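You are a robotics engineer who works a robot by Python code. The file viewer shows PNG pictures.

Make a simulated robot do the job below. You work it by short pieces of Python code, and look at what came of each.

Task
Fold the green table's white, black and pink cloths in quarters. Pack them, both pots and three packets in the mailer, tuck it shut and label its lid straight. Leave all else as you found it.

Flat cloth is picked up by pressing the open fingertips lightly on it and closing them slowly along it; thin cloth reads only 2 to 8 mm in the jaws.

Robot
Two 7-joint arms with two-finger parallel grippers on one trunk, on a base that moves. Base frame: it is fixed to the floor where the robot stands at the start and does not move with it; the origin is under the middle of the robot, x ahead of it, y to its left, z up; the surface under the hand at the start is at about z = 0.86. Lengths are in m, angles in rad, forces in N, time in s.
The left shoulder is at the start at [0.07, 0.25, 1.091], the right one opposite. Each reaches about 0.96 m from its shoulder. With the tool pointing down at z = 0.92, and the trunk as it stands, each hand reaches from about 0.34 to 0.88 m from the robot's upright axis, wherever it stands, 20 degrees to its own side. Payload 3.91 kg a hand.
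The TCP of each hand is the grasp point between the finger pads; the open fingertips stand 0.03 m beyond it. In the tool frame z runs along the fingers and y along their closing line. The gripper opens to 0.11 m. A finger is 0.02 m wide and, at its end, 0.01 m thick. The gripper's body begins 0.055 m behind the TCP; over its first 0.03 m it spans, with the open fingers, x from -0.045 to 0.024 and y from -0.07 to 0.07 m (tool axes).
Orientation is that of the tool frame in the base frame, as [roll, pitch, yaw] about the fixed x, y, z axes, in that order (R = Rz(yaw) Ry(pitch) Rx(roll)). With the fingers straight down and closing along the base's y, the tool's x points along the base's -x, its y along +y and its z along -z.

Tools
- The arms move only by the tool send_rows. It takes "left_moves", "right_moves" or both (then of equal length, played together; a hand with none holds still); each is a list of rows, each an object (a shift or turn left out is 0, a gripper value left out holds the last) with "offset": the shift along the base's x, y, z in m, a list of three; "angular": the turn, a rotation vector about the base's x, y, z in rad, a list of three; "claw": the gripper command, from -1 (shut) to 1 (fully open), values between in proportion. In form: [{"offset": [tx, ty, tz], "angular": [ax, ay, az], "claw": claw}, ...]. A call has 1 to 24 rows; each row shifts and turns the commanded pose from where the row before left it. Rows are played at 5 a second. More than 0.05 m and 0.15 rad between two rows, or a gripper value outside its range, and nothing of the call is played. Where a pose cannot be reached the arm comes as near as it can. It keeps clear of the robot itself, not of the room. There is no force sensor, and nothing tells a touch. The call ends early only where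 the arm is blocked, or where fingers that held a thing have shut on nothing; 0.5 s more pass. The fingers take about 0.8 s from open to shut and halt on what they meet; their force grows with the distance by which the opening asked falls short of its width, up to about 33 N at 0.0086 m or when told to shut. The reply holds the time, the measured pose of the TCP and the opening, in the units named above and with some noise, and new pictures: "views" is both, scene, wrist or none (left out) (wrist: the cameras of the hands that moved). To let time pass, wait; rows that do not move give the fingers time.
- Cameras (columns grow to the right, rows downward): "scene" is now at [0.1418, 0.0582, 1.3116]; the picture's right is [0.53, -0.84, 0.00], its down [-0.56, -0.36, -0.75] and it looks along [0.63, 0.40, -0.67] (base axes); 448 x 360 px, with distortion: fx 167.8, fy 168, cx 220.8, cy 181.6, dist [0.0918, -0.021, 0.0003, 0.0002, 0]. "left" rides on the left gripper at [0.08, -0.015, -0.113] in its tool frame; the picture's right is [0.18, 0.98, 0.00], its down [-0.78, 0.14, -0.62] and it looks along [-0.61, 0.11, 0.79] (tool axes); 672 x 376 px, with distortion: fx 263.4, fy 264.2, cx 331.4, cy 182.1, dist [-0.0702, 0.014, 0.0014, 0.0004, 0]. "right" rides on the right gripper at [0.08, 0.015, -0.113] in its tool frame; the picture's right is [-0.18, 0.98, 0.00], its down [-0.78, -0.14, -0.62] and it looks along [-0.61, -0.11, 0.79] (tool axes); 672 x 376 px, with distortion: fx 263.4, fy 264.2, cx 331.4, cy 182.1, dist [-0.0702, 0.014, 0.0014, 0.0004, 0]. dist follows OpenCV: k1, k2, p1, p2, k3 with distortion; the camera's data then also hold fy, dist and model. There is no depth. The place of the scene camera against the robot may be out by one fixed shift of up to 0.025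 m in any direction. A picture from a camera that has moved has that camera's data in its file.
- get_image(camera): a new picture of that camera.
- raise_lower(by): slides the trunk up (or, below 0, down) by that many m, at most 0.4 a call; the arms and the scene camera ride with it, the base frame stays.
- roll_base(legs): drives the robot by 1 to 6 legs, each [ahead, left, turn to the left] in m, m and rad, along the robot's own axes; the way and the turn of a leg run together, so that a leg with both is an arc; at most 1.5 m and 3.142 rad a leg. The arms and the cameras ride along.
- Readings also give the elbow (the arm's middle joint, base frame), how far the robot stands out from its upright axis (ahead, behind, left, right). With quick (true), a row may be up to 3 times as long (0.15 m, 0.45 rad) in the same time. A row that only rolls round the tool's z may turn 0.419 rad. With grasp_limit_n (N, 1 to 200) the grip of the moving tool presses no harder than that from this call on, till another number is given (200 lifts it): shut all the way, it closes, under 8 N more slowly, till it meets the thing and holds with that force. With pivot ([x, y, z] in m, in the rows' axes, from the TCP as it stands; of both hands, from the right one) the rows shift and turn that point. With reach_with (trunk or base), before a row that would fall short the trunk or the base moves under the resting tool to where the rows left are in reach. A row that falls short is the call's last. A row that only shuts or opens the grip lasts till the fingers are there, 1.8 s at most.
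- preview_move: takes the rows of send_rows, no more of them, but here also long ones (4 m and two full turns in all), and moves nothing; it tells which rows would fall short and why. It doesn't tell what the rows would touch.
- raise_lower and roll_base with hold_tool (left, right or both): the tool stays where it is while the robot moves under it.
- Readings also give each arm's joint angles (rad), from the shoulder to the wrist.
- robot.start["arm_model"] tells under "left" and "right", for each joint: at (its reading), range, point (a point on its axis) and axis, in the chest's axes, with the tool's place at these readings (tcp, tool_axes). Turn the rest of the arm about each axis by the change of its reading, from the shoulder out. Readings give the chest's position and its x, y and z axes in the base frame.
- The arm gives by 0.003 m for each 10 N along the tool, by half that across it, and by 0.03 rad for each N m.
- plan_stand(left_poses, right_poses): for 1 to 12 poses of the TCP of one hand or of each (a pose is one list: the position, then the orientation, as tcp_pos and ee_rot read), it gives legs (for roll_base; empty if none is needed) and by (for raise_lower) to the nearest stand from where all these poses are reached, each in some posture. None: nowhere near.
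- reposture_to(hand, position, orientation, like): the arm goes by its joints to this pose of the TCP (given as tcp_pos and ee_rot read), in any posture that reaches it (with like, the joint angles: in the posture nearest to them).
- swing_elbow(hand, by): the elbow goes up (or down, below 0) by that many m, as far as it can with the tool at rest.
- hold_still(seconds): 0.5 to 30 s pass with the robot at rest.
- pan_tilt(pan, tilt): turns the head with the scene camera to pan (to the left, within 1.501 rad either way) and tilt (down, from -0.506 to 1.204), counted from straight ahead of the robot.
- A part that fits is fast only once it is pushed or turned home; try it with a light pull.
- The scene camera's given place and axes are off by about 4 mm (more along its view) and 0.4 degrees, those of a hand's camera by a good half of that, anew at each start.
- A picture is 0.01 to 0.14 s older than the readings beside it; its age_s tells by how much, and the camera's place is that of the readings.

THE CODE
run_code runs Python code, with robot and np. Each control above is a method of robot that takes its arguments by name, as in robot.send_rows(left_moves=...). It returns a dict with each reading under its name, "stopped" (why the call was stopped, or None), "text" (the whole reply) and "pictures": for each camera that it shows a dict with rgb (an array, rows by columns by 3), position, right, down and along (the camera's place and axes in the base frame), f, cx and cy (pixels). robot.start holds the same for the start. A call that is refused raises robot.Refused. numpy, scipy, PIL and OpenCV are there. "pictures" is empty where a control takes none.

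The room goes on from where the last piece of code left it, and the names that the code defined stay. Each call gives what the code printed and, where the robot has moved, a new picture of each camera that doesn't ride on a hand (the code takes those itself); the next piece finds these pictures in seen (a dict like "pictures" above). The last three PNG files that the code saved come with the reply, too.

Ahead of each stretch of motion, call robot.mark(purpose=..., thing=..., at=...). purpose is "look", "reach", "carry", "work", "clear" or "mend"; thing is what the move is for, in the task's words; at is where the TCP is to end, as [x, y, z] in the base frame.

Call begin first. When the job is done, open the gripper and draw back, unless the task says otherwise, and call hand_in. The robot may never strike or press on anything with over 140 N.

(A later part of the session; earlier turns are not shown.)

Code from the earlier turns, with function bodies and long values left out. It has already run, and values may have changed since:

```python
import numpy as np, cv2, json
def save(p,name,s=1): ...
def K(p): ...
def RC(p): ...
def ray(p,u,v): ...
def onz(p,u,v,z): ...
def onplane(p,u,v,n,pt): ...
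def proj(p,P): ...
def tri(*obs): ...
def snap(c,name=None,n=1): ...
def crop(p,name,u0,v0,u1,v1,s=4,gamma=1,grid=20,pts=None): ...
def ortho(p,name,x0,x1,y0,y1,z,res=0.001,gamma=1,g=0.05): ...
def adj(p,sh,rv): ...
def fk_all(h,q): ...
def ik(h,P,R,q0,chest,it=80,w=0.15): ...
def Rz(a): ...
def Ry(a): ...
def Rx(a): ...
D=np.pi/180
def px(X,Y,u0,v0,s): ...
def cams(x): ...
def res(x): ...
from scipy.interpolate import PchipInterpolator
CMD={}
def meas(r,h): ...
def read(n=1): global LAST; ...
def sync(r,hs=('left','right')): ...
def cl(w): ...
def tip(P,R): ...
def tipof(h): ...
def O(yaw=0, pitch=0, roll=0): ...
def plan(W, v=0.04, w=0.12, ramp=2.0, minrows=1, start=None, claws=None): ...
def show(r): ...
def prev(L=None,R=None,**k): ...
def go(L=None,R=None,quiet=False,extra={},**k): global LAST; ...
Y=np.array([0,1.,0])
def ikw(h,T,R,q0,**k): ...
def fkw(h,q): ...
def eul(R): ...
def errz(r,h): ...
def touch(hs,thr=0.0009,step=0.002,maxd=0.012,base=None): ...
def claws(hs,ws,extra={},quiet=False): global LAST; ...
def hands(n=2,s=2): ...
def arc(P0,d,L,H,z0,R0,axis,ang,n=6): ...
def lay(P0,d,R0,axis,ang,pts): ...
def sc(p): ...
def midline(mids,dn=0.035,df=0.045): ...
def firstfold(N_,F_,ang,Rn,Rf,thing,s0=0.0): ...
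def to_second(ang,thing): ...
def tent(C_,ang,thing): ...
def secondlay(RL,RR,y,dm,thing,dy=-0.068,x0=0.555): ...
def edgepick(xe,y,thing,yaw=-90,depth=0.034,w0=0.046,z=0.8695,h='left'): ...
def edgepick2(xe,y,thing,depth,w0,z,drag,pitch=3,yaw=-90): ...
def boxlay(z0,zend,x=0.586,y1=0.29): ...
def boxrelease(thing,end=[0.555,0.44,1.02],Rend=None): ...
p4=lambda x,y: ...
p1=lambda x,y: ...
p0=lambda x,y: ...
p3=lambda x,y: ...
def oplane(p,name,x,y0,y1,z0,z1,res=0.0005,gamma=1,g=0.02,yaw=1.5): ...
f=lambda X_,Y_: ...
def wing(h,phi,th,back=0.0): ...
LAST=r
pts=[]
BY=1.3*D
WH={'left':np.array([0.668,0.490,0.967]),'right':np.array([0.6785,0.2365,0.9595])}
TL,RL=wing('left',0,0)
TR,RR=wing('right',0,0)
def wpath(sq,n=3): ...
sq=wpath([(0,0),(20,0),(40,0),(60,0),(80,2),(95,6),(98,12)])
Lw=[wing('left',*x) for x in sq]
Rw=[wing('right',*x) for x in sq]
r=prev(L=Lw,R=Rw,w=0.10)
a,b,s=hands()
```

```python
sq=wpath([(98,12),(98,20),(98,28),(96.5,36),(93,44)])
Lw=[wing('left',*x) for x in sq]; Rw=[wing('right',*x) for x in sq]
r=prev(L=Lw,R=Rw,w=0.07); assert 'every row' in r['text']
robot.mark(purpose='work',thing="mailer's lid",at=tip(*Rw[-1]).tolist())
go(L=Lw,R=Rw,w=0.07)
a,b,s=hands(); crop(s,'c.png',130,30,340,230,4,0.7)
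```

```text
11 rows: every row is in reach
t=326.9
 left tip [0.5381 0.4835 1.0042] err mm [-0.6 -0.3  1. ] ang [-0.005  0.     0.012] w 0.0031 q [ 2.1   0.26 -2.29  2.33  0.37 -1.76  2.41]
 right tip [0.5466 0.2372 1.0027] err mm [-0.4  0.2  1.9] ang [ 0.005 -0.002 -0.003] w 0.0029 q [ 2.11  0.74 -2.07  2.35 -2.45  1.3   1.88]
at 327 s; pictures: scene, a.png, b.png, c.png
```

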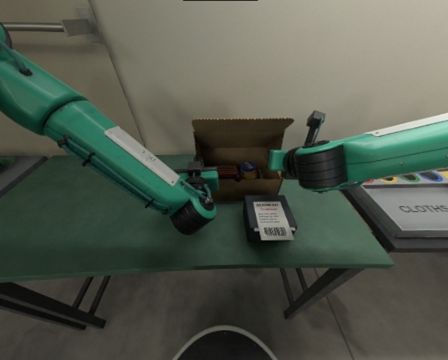

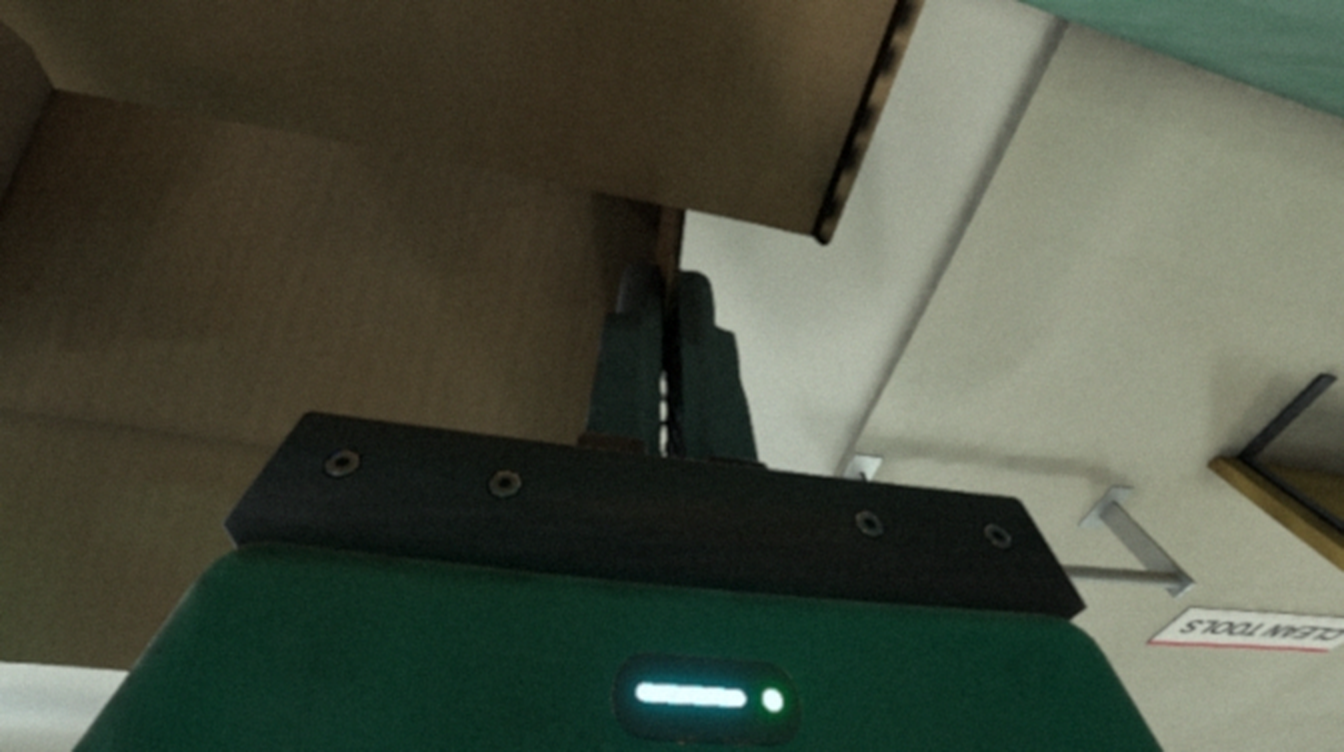

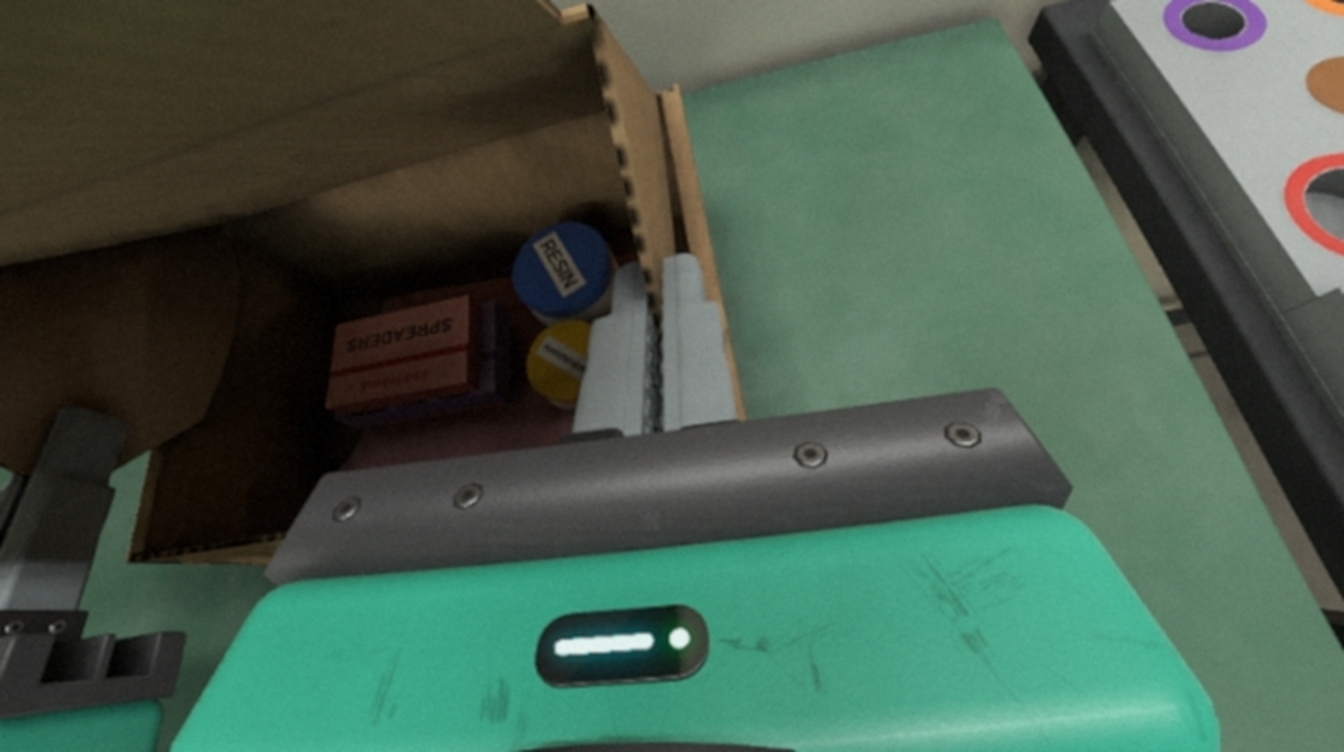

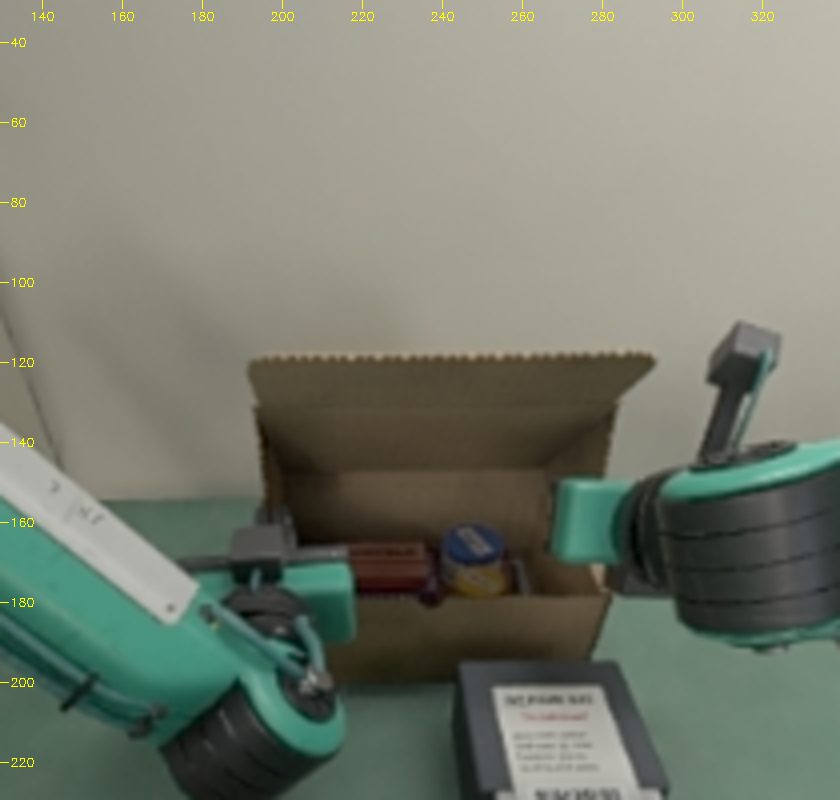

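```python
YF=0.335
HR=WH['right']+Rz(BY)@np.array([0,YF-WH['right'][1],0]); LL=0.179
def v3(x,z): return Rz(BY)@np.array([x,0,z])
def crease(th): return HR+LL*v3(-np.sin(th*D),np.cos(th*D))
def RP_(p): return Rz(BY)@O(-90,p)
def sweep(th,psi,p,w,r=0.045,gap=0.0):
    be=(th+psi)*D; d=v3(-np.sin(be),np.cos(be)); n=v3(np.cos(be),np.sin(be)); c=v3(np.cos(p*D),np.sin(p*D))
    N=crease(th)+r*d+(0.0015+gap+0.005*abs(c@n))*n
    return N+(w/2+0.005)*c, RP_(p), w
W_=0.054
T,R,_=sweep(44,116,5,W_); far=T+W_/2*v3(np.cos(5*D),np.sin(5*D)); print('far gap',(far-crease(44))@v3(np.cos(44*D),np.sin(44*D))-0.0015,T)
def ride(T,R,th0,th):
    M=Rz(BY)@Ry(-(th-th0)*D)@Rz(-BY); return HR+M@(T-HR),M@R
R0=CMD['right'][1]; P0=tipof('right')
Rout=[(P0-0.05*R0[:,2]+[0,-0.008,0],R0,0.03),((0.465,0.215,1.09),O(-165,48),0.035),((0.46,0.25,1.165),O(-130,28),0.045),((0.52,0.32,1.175),O(-95,6),W_),sweep(44,0,0,W_,gap=0.012)]
print(Rout[-1][0])
Rsw=[sweep(44,ps,5*ps/116,W_) for ps in np.linspace(0,116,9)]
Rdn=[ride(T,R,44,th) for th in (52,60,67,73)]
_=prev(R=Rout+Rsw+Rdn)
q=np.array(LAST['right_joint angles'])
for x in Rout+Rsw[::4]+Rdn:
    q,e,m,el=ikw('right',np.array(x[0]),x[1],q); print(np.round(x[0],3),round(e,4),round(m,2),q.round(2))
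```

```text
far gap 0.0012618270025795439 [0.5628 0.3324 1.0508]
[0.565  0.3324 1.1325]
27 rows: every row is in reach
[0.504 0.229 1.027] 0.0 0.06 [ 1.96  0.83 -1.8   2.45 -2.39  1.48  1.74]
[0.465 0.215 1.09 ] 0.0 0.1 [ 2.17  0.89 -1.68  2.41 -1.89  1.49  1.28]
[0.46  0.25  1.165] 0.0 0.45 [ 2.34  0.72 -1.66  2.05 -1.34  1.56  0.45]
[0.52  0.32  1.175] 0.0 0.38 [ 2.31  0.41 -1.81  1.54 -0.99  1.63 -0.41]
[0.565 0.332 1.133] 0.0 0.37 [ 2.21  0.32 -1.86  1.37 -0.97  1.64 -0.62]
[0.556 0.332 1.124] 0.0 0.38 [ 2.2   0.34 -1.85  1.42 -0.98  1.62 -0.59]
[0.539 0.332 1.083] 0.0 0.46 [ 2.15  0.4  -1.81  1.58 -1.08  1.55 -0.48]
[0.563 0.332 1.051] 0.0 0.49 [ 2.07  0.4  -1.8   1.57 -1.19  1.51 -0.48]
[0.551 0.332 1.034] 0.0 0.56 [ 2.04  0.45 -1.76  1.74 -1.36  1.45 -0.34]
[0.542 0.332 1.016] 0.0 0.6 [ 2.01  0.49 -1.75  1.88 -1.55  1.41 -0.21]
[0.536 0.332 0.999] 0.0 0.52 [ 1.98  0.51 -1.75  1.99 -1.72  1.39 -0.09]
[0.533 0.332 0.984] 0.0 0.44 [ 1.95  0.51 -1.77  2.08 -1.88  1.38  0.02]
at 327 s; pictures: scene
```

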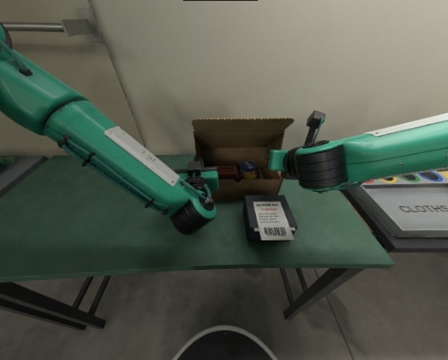

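```python
Rout=[(P0-0.05*R0[:,2]+[0,-0.008,0],R0,0.025),((0.465,0.215,1.095),O(-165,48),0.035),((0.46,0.25,1.172),O(-130,28),0.045),((0.525,0.32,1.178),O(-95,6),W_),sweep(44,0,0,W_,gap=0.012)]
robot.mark(purpose='reach',thing="mailer's front flap",at=tip(*Rout[-1][:2]).tolist())
claws(['right'],[0.02],quiet=True)
go(R=Rout)
a,b,s=hands(); crop(s,'c.png',130,30,340,230,4,0.7,pts=np.array([crease(44)+[0,-0.105,0.0075],crease(44)+[0,0.14,0.0075]]))
```

```text
t=331.8
 left tip [0.5383 0.4824 1.0045] err mm [-0.4 -1.1  1.2] ang [ 0.003 -0.     0.   ] w 0.0026 q [ 2.12  0.26 -2.3   2.34  0.37 -1.75  2.41]
 right tip [0.5651 0.3327 1.1323] err mm [ 0.1  0.3 -0.2] ang [-0.     0.001  0.004] w 0.0550 q [ 2.15  0.34 -1.76  1.38 -1.04  1.69 -0.58]
at 332 s; pictures: scene, a.png, b.png, c.png
```

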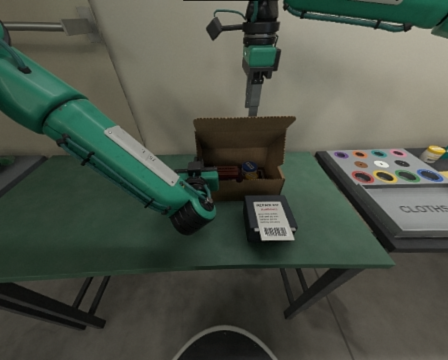

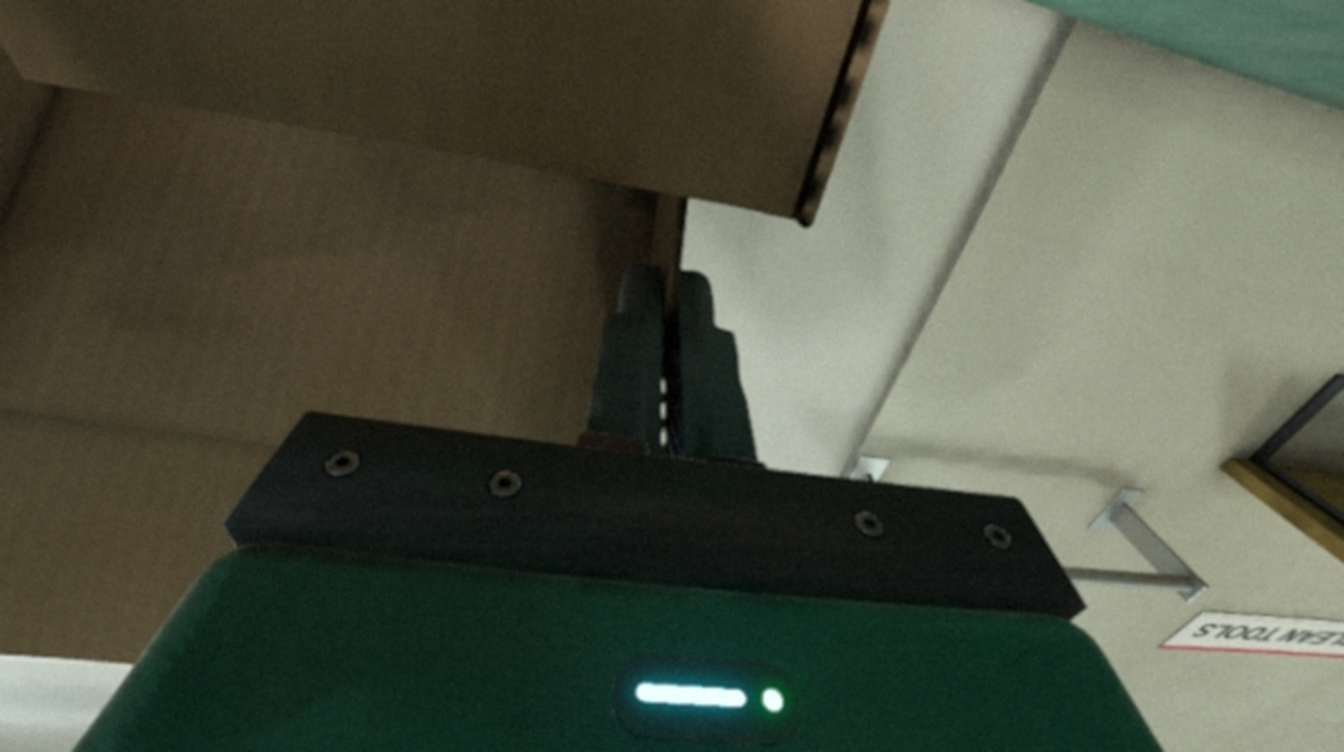

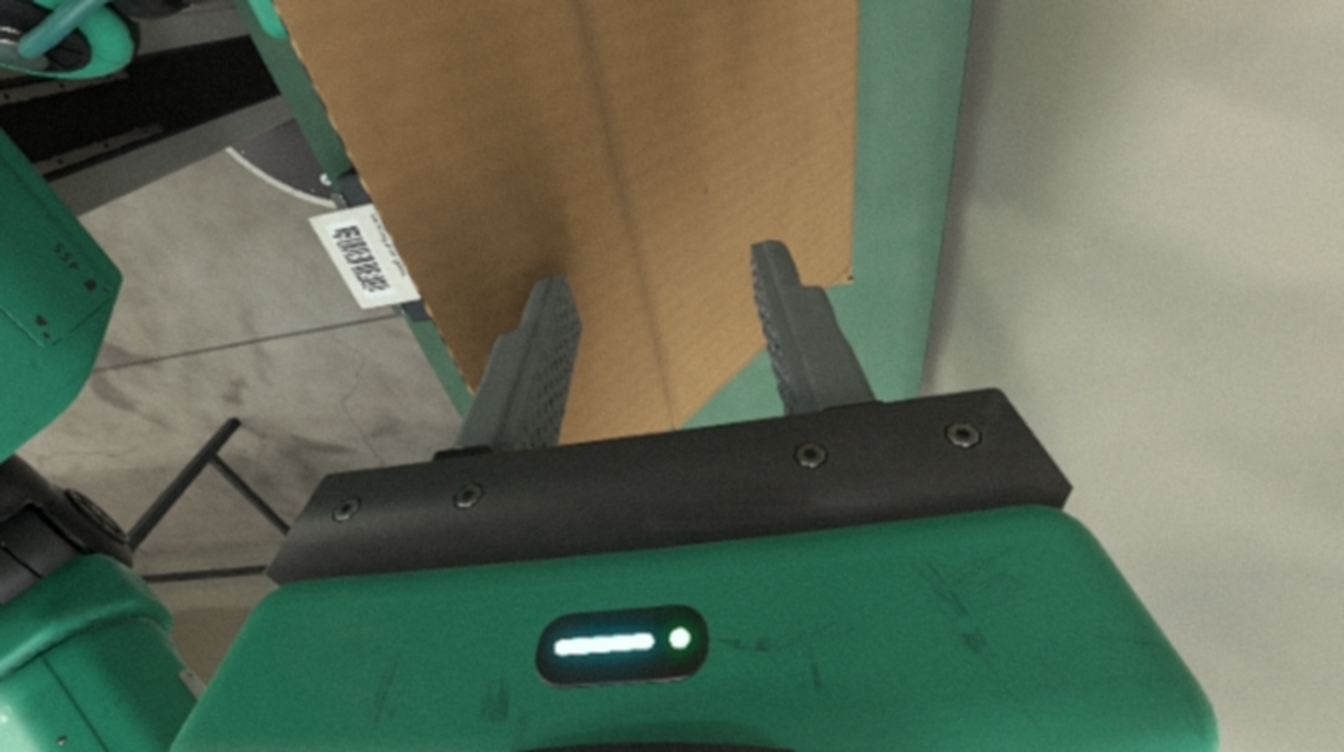

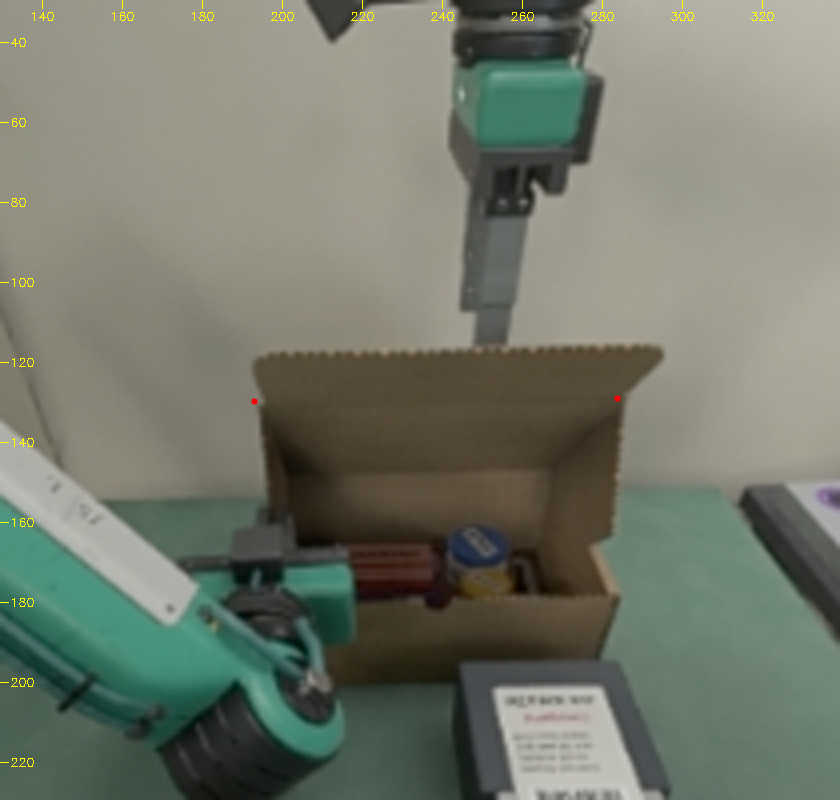

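```python
for nm,uv,z in [('crease',(585,20),1.090),('crease',(630,215),1.090),('crease',(675,428),1.090),('hinge',(858,5),0.961),('hinge',(853,280),0.961),('tip',(285,25),1.143),('tip',(375,210),1.143),('tip',(470,390),1.143)]:
    print(nm,onz(b,*px(*uv,0,0,2),z).round(4))
print(crease(44),HR,crease(44)+0.078*v3(-np.sin(44*D),np.cos(44*D)))
ey=Rz(BY)@Y
pts=[c+t*ey for c in (crease(44),HR,crease(44)+0.078*v3(-np.sin(44*D),np.cos(44*D))) for t in (-0.1,-0.05,0,0.05)]
crop(b,'c.png',100,0,500,240,3,1,pts=np.array(pts))
```

```text
crease [0.5522 0.4051 1.09  ]
crease [0.554  0.3419 1.09  ]
crease [0.5552 0.2316 1.09  ]
hinge [0.6728 0.3855 0.961 ]
hinge [0.6783 0.2245 0.961 ]
tip [0.4937 0.4188 1.143 ]
tip [0.4942 0.3751 1.143 ]
tip [0.4964 0.3114 1.143 ]
[0.552  0.3322 1.0883] [0.6763 0.335  0.9595] [0.4978 0.3309 1.1444]
at 332 s; pictures: c.png
```

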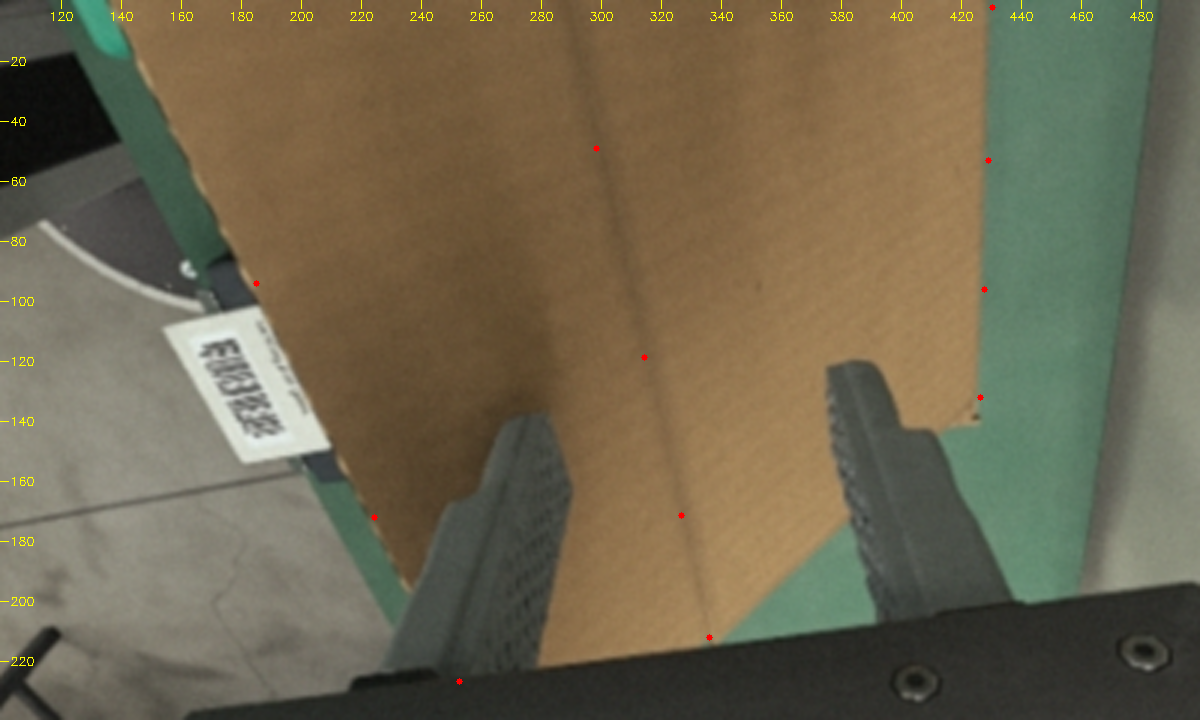

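```python
Rsw=[sweep(44,ps,5*ps/116,W_) for ps in np.linspace(0,116,9)]
robot.mark(purpose='work',thing="mailer's front flap",at=tip(*Rsw[-1][:2]).tolist())
go(R=Rsw,v=0.011)
a,b,s=hands(); crop(s,'c.png',130,30,340,230,4,0.7,pts=np.array([crease(44)+[0,-0.105,0.0075],crease(44)+[0,0.14,0.0075]]))
```

```text
t=334.6
 left tip [0.5387 0.4829 1.0034] err mm [ 0.  -0.7  0.3] ang [0.004 0.004 0.002] w 0.0026 q [ 2.11  0.26 -2.3   2.33  0.37 -1.75  2.41]
 right tip [0.5614 0.333  1.054 ] err mm [-1.2  0.5  3.2] ang [0.004 0.007 0.002] w 0.0530 q [ 2.1   0.4  -1.82  1.58 -1.16  1.5  -0.48]
at 335 s; pictures: scene, a.png, b.png, c.png
```

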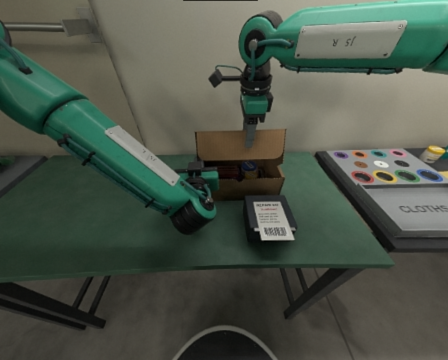

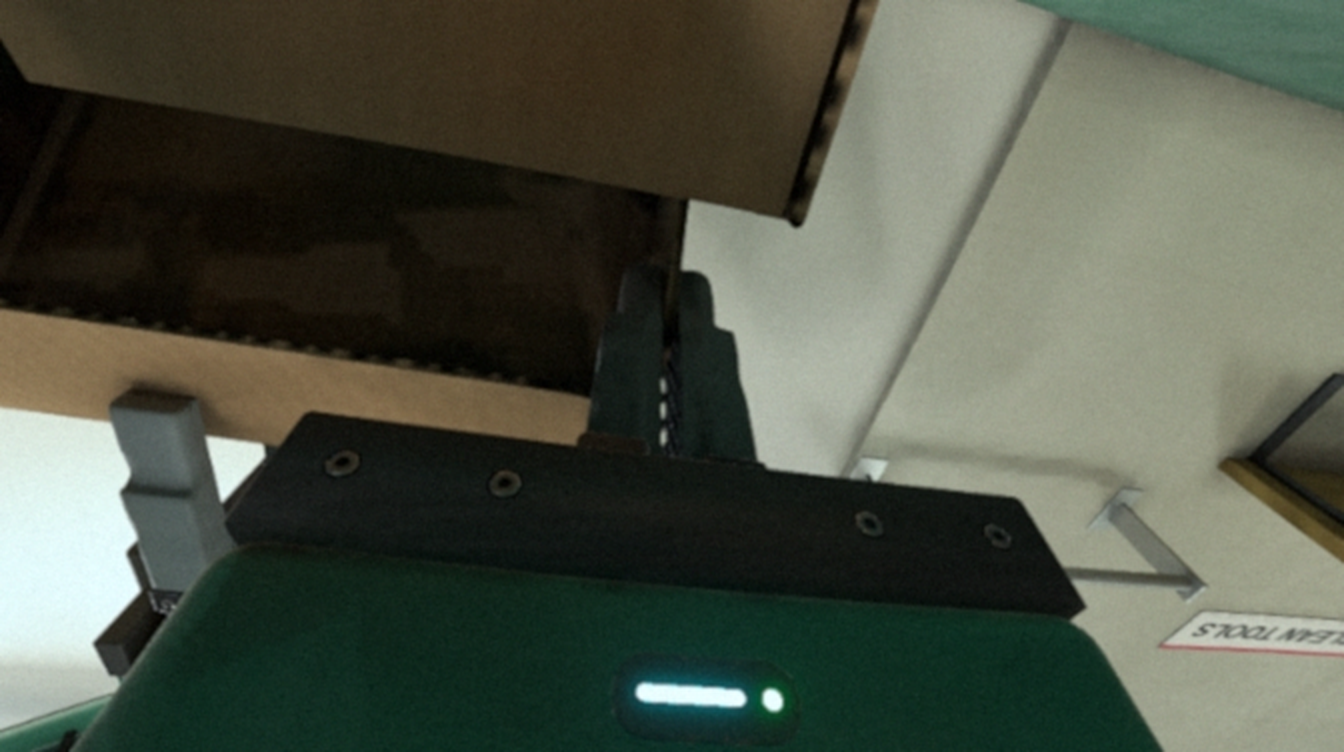

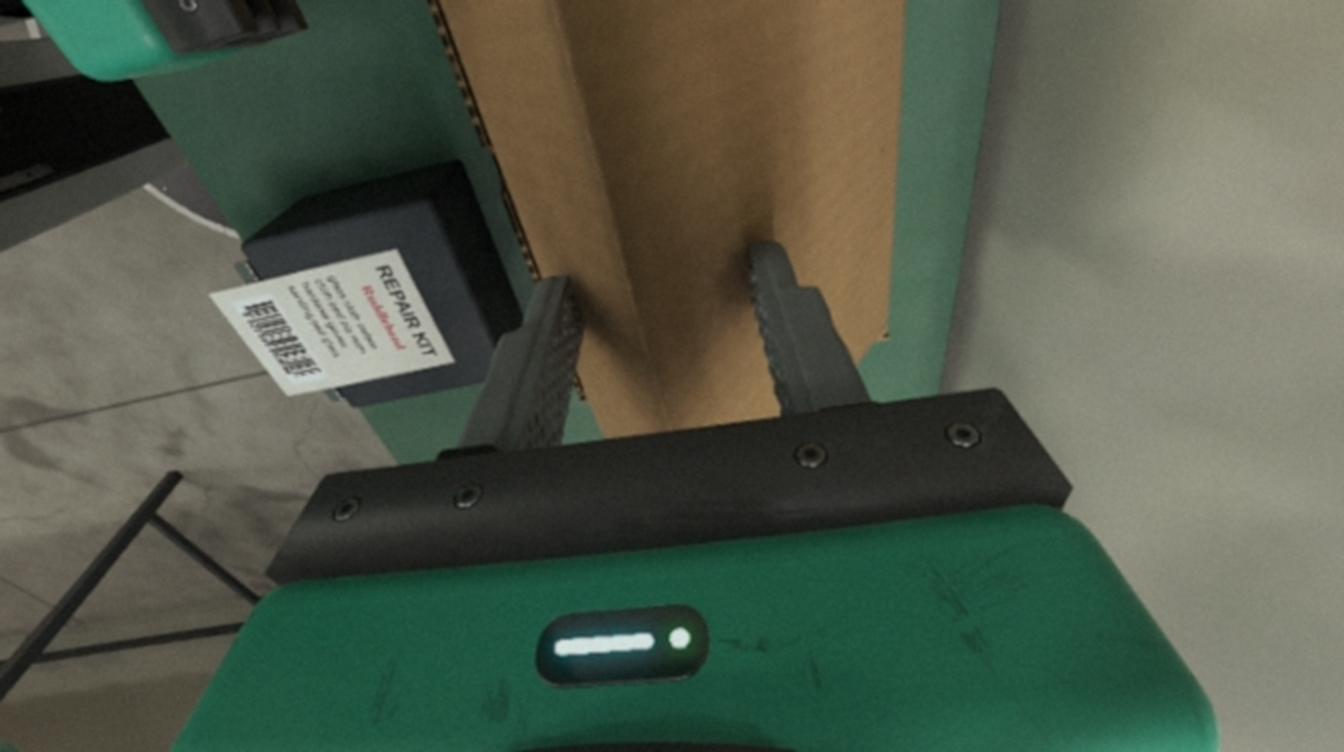

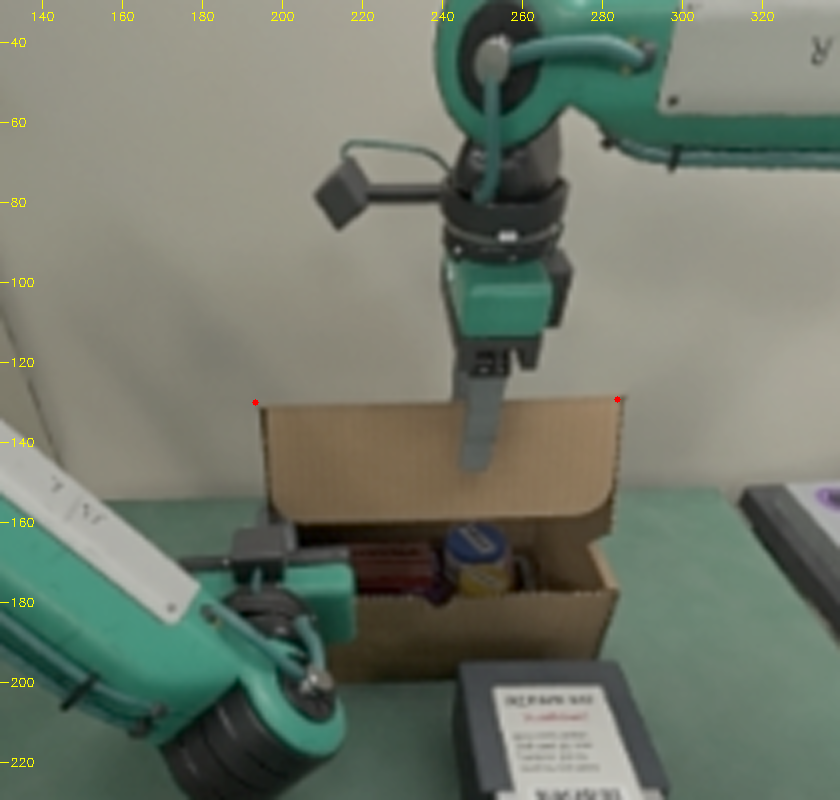

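```python
OFF={'left':np.array([0.005,0,-0.007]),'right':np.zeros(3)}   # left frame -> right frame
def line2d(p,uv,off):
    # sight line in the box's x-z plane
    d=ray(p,*px(*uv,0,0,2)); o=np.array(p['position'])+off-HR; M=Rz(-BY); d=M@d; o=M@o
    return o[[0,2]],d[[0,2]]/np.linalg.norm(d[[0,2]])
def isect(l1,l2):
    t=np.linalg.solve(np.c_[l1[1],-l2[1]],l2[0]-l1[0]); return l1[0]+t[0]*l1[1]
def angles(cr,tp):
    th=np.degrees(np.arctan2(-cr[0],cr[1])); d=tp-cr; be=np.degrees(np.arctan2(-d[0],d[1]))%360
    print('crease',cr.round(4),'L',np.linalg.norm(cr).round(4),'theta',th.round(1),'tip',tp.round(4),'f',np.linalg.norm(d).round(4),'psi',(be-th).round(1),'tip radius',np.linalg.norm(tp).round(4))
cr=isect(line2d(a,(60,415),OFF['left']),line2d(b,(618,230),OFF['right']))
tp=isect(line2d(a,(200,335),OFF['left']),line2d(b,(520,215),OFF['right']))
angles(cr,tp)
fw=isect(line2d(a,(300,125),OFF['left']),line2d(b,(455,65),OFF['right'])); print('front rim',fw)
crop(b,'c.png',180,0,420,240,4,0.8)
crop(a,'c2.png',0,0,450,240,3,0.5)
```

```text
crease [-0.1212  0.1281] L 0.1764 theta 43.4 tip [-0.16    0.0559] f 0.082 psi 108.3 tip radius 0.1695
front rim [-0.1813 -0.005 ]
at 335 s; pictures: c.png, c2.png
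```

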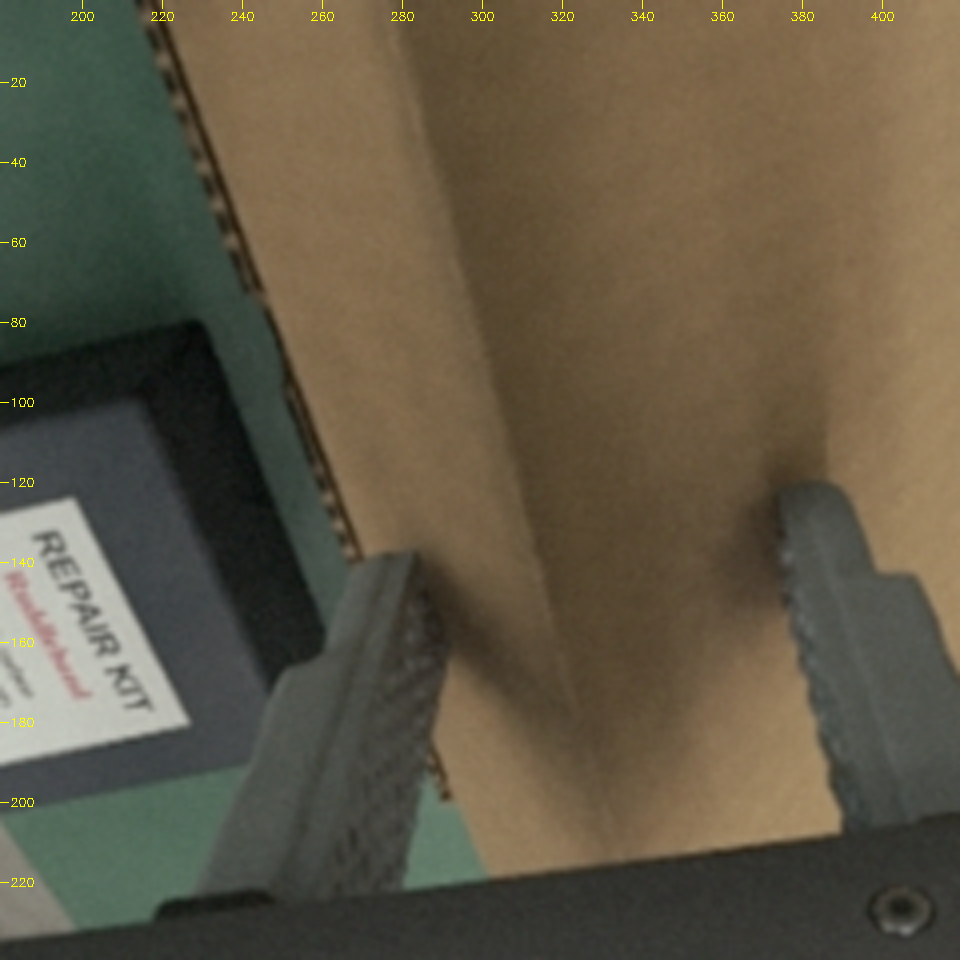

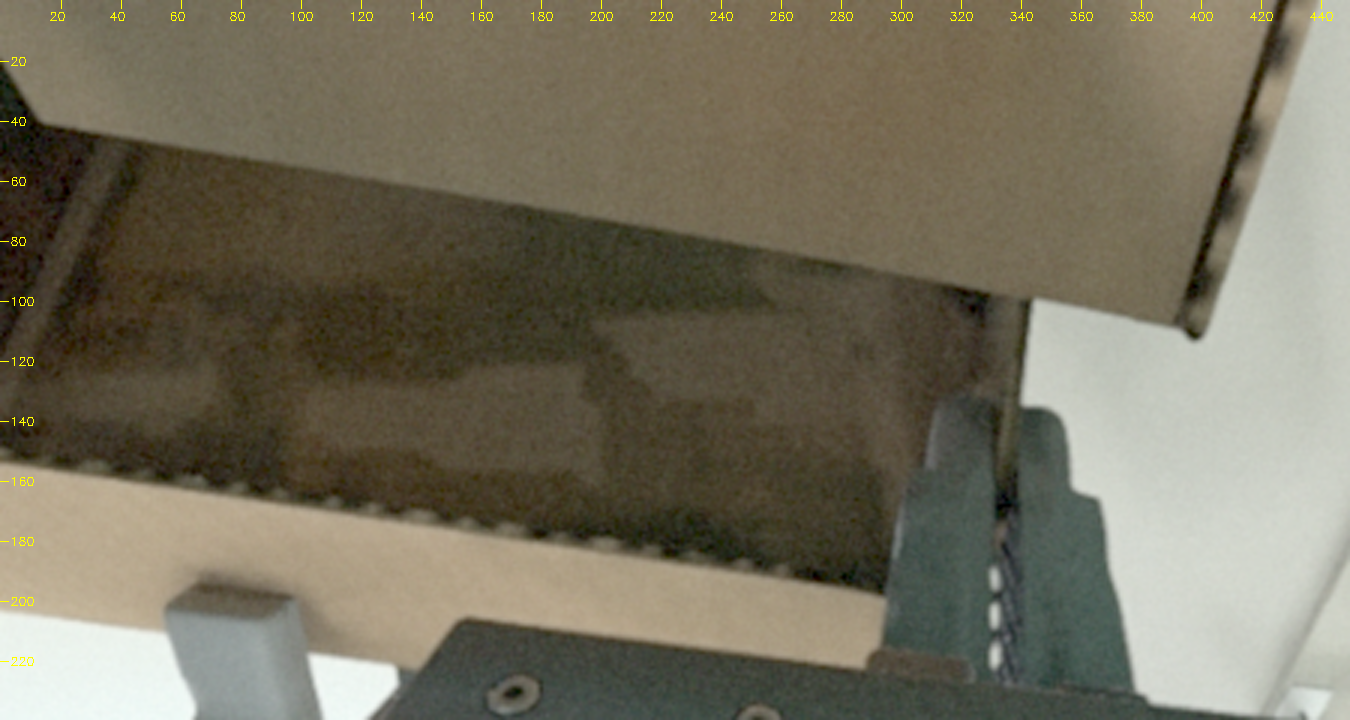

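```python
R0=CMD['left'][1]; P0=tipof('left')
Lout=[(P0-0.042*R0[:,2]+[0,0.003,0],R0,0.022),((0.487,0.535,1.02),O(-20,82),0.025),((0.505,0.585,1.05),O(-90,75),0.03)]
r=prev(L=Lout)
q=np.array(LAST['left_joint angles'])
for x in Lout:
    q,e,m,el=ikw('left',np.array(x[0]),x[1],q); print(np.round(x[0],3),round(e,4),round(m,2),q.round(2))
assert 'every row' in r['text']
robot.mark(purpose='clear',thing="mailer's left wing",at=tip(*Lout[-1][:2]).tolist())
claws(['left'],[0.02],quiet=True)
go(L=Lout)
a,b,s=hands(); crop(s,'c.png',130,30,340,230,4,0.7,pts=np.array([crease(44)+[0,-0.105,0.0075],crease(44)+[0,0.14,0.0075]]))
```

```text
17 rows: left hand would fall short: row 5, 6, 7, 8, 9, 10, 12 (row 5: joint 4 at its end (1 is at the shoulder); short by 0.017 m and 0.105 rad; the last pose is in reach with the trunk moved by -0.1 m; with reach_with the robot looks for a place from which the rows are in reach)
[0.497 0.484 1.008] 0.0 0.04 [ 1.75  0.45 -1.96  2.43  0.14 -1.97  2.01]
[0.487 0.535 1.02 ] 0.0209 0.0 [ 1.6   0.72 -1.77  2.51  0.04 -1.82  1.38]
[0.505 0.585 1.05 ] 0.0182 0.0 [ 1.78  0.93 -1.73  2.51  0.34 -1.58  0.11]
Traceback (most recent call last):
  File "code111", line 7, in <module>
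    assert 'every row' in r['text']
           ^^^^^^^^^^^^^^^^^^^^^^^^
AssertionError
at 335 s; pictures: scene
```

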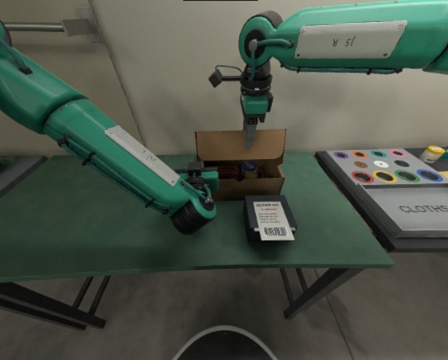

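```python
Lout=[(P0-0.04*R0[:,2]+[0,0.003,0],O(2,80),0.022),((0.495,0.535,1.015),O(-15,64),0.025),((0.525,0.59,1.035),O(-90,55),0.03)]
r=prev(L=Lout)
q=np.array(LAST['left_joint angles'])
for x in Lout:
    q,e,m,el=ikw('left',np.array(x[0]),x[1],q); print(np.round(x[0],3),round(e,4),round(m,2),q.round(2))
assert 'every row' in r['text']
robot.mark(purpose='clear',thing="mailer's left wing",at=tip(*Lout[-1][:2]).tolist())
claws(['left'],[0.02],quiet=True)
go(L=Lout,w=0.14)
a,b,s=hands(); crop(s,'c.png',130,30,340,230,4,0.7,pts=np.array([crease(44)+[0,-0.105,0.0075],crease(44)+[0,0.14,0.0075]]))
```

```text
18 rows: every row is in reach
[0.499 0.484 1.007] 0.0 0.06 [ 1.73  0.51 -1.89  2.45  0.18 -1.87  1.94]
[0.495 0.535 1.015] 0.0 0.02 [ 1.89  0.73 -1.82  2.49  0.6  -1.62  1.56]
[0.525 0.59  1.035] 0.0 0.13 [ 1.92  0.93 -1.72  2.39  0.86 -1.43 -0.03]
t=340.1
 left tip [0.5248 0.5894 1.0353] err mm [-0.1 -0.6  0.4] ang [-0.002  0.003  0.   ] w 0.0288 q [ 2.35  0.81 -2.18  2.39  0.91 -1.2   0.18]
 right tip [0.5616 0.3333 1.0524] err mm [-1.   0.9  1.6] ang [0.002 0.007 0.004] w 0.0533 q [ 2.09  0.4  -1.82  1.58 -1.17  1.5  -0.48]
at 340 s; pictures: scene, a.png, b.png, c.png
```

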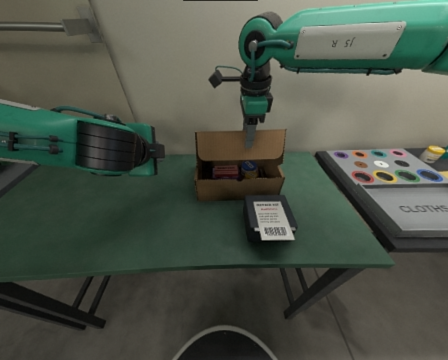

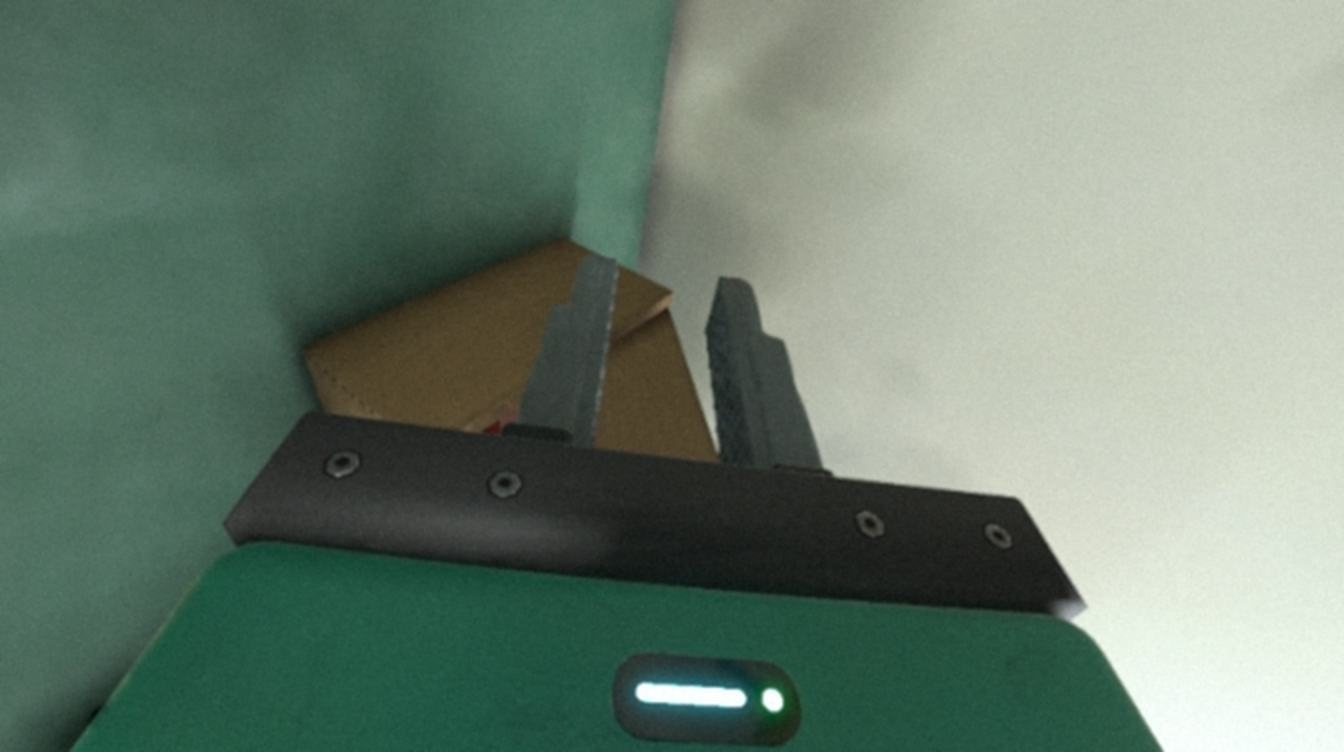

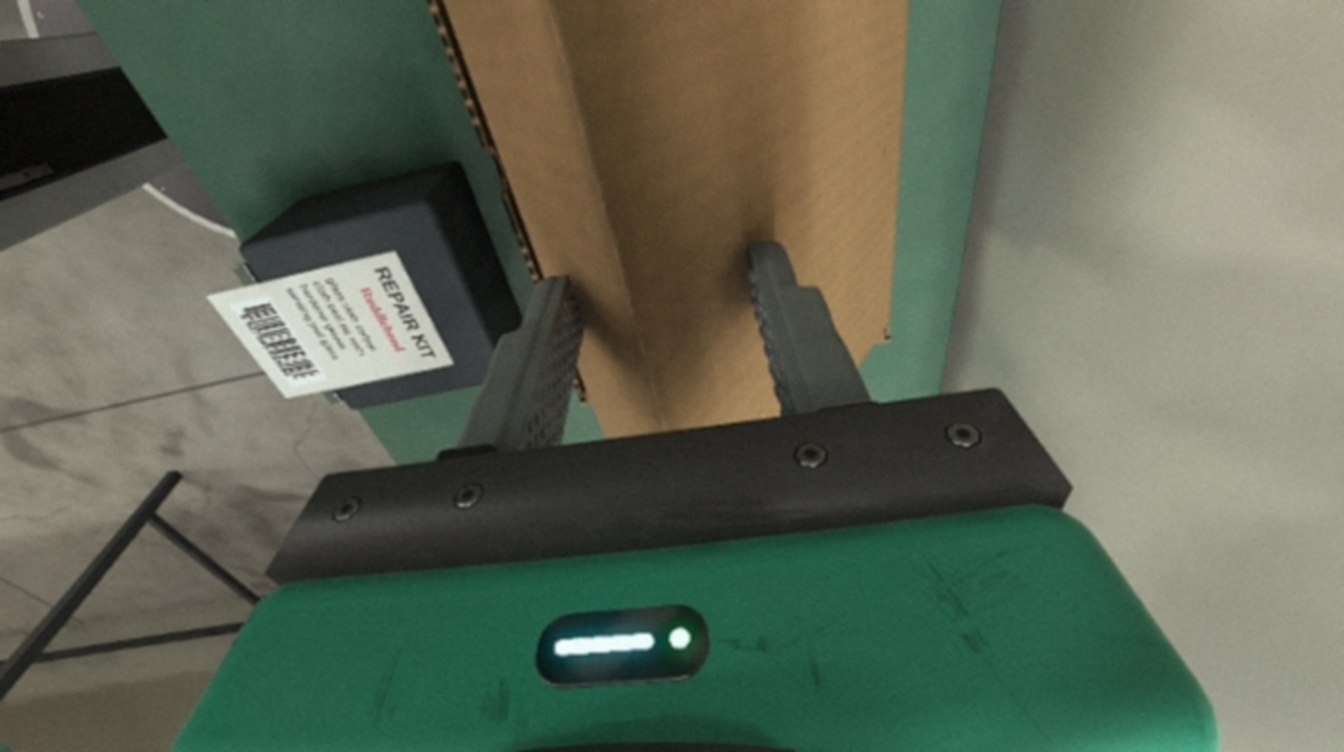

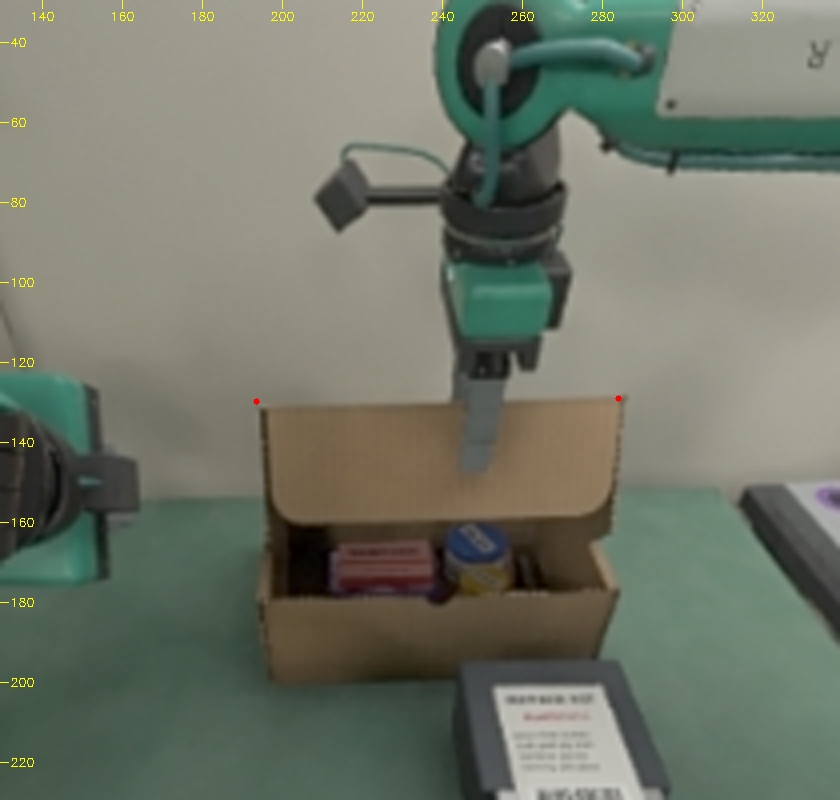

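```python
Ts,Rs_=tipof('right'),CMD['right'][1]
W2=0.047
Rdn=[ride(Ts,Rs_,44,48)+(W2,)]+[ride(Ts,Rs_,44,th) for th in (53,58,63,67)]
robot.mark(purpose='work',thing="mailer's lid and front flap",at=tip(*ride(Ts,Rs_,44,73)).tolist())
go(R=Rdn,w=0.06)
a,b,s=hands(); crop(s,'c.png',170,100,310,220,7,0.7); crop(b,'c2.png',130,0,420,240,4,0.8)
```

```text
t=342.2
 left tip [0.5246 0.5893 1.0355] err mm [-0.3 -0.7  0.6] ang [-0.002  0.003  0.   ] w 0.0288 q [ 2.35  0.81 -2.18  2.39  0.91 -1.2   0.18]
 right tip [0.5356 0.3336 1.0004] err mm [-0.5  1.8  1.2] ang [-0.002  0.     0.004] w 0.0478 q [ 2.15  0.47 -1.93  2.   -1.64  1.23 -0.07]
at 342 s; pictures: scene, b.png, c.png, c2.png
```

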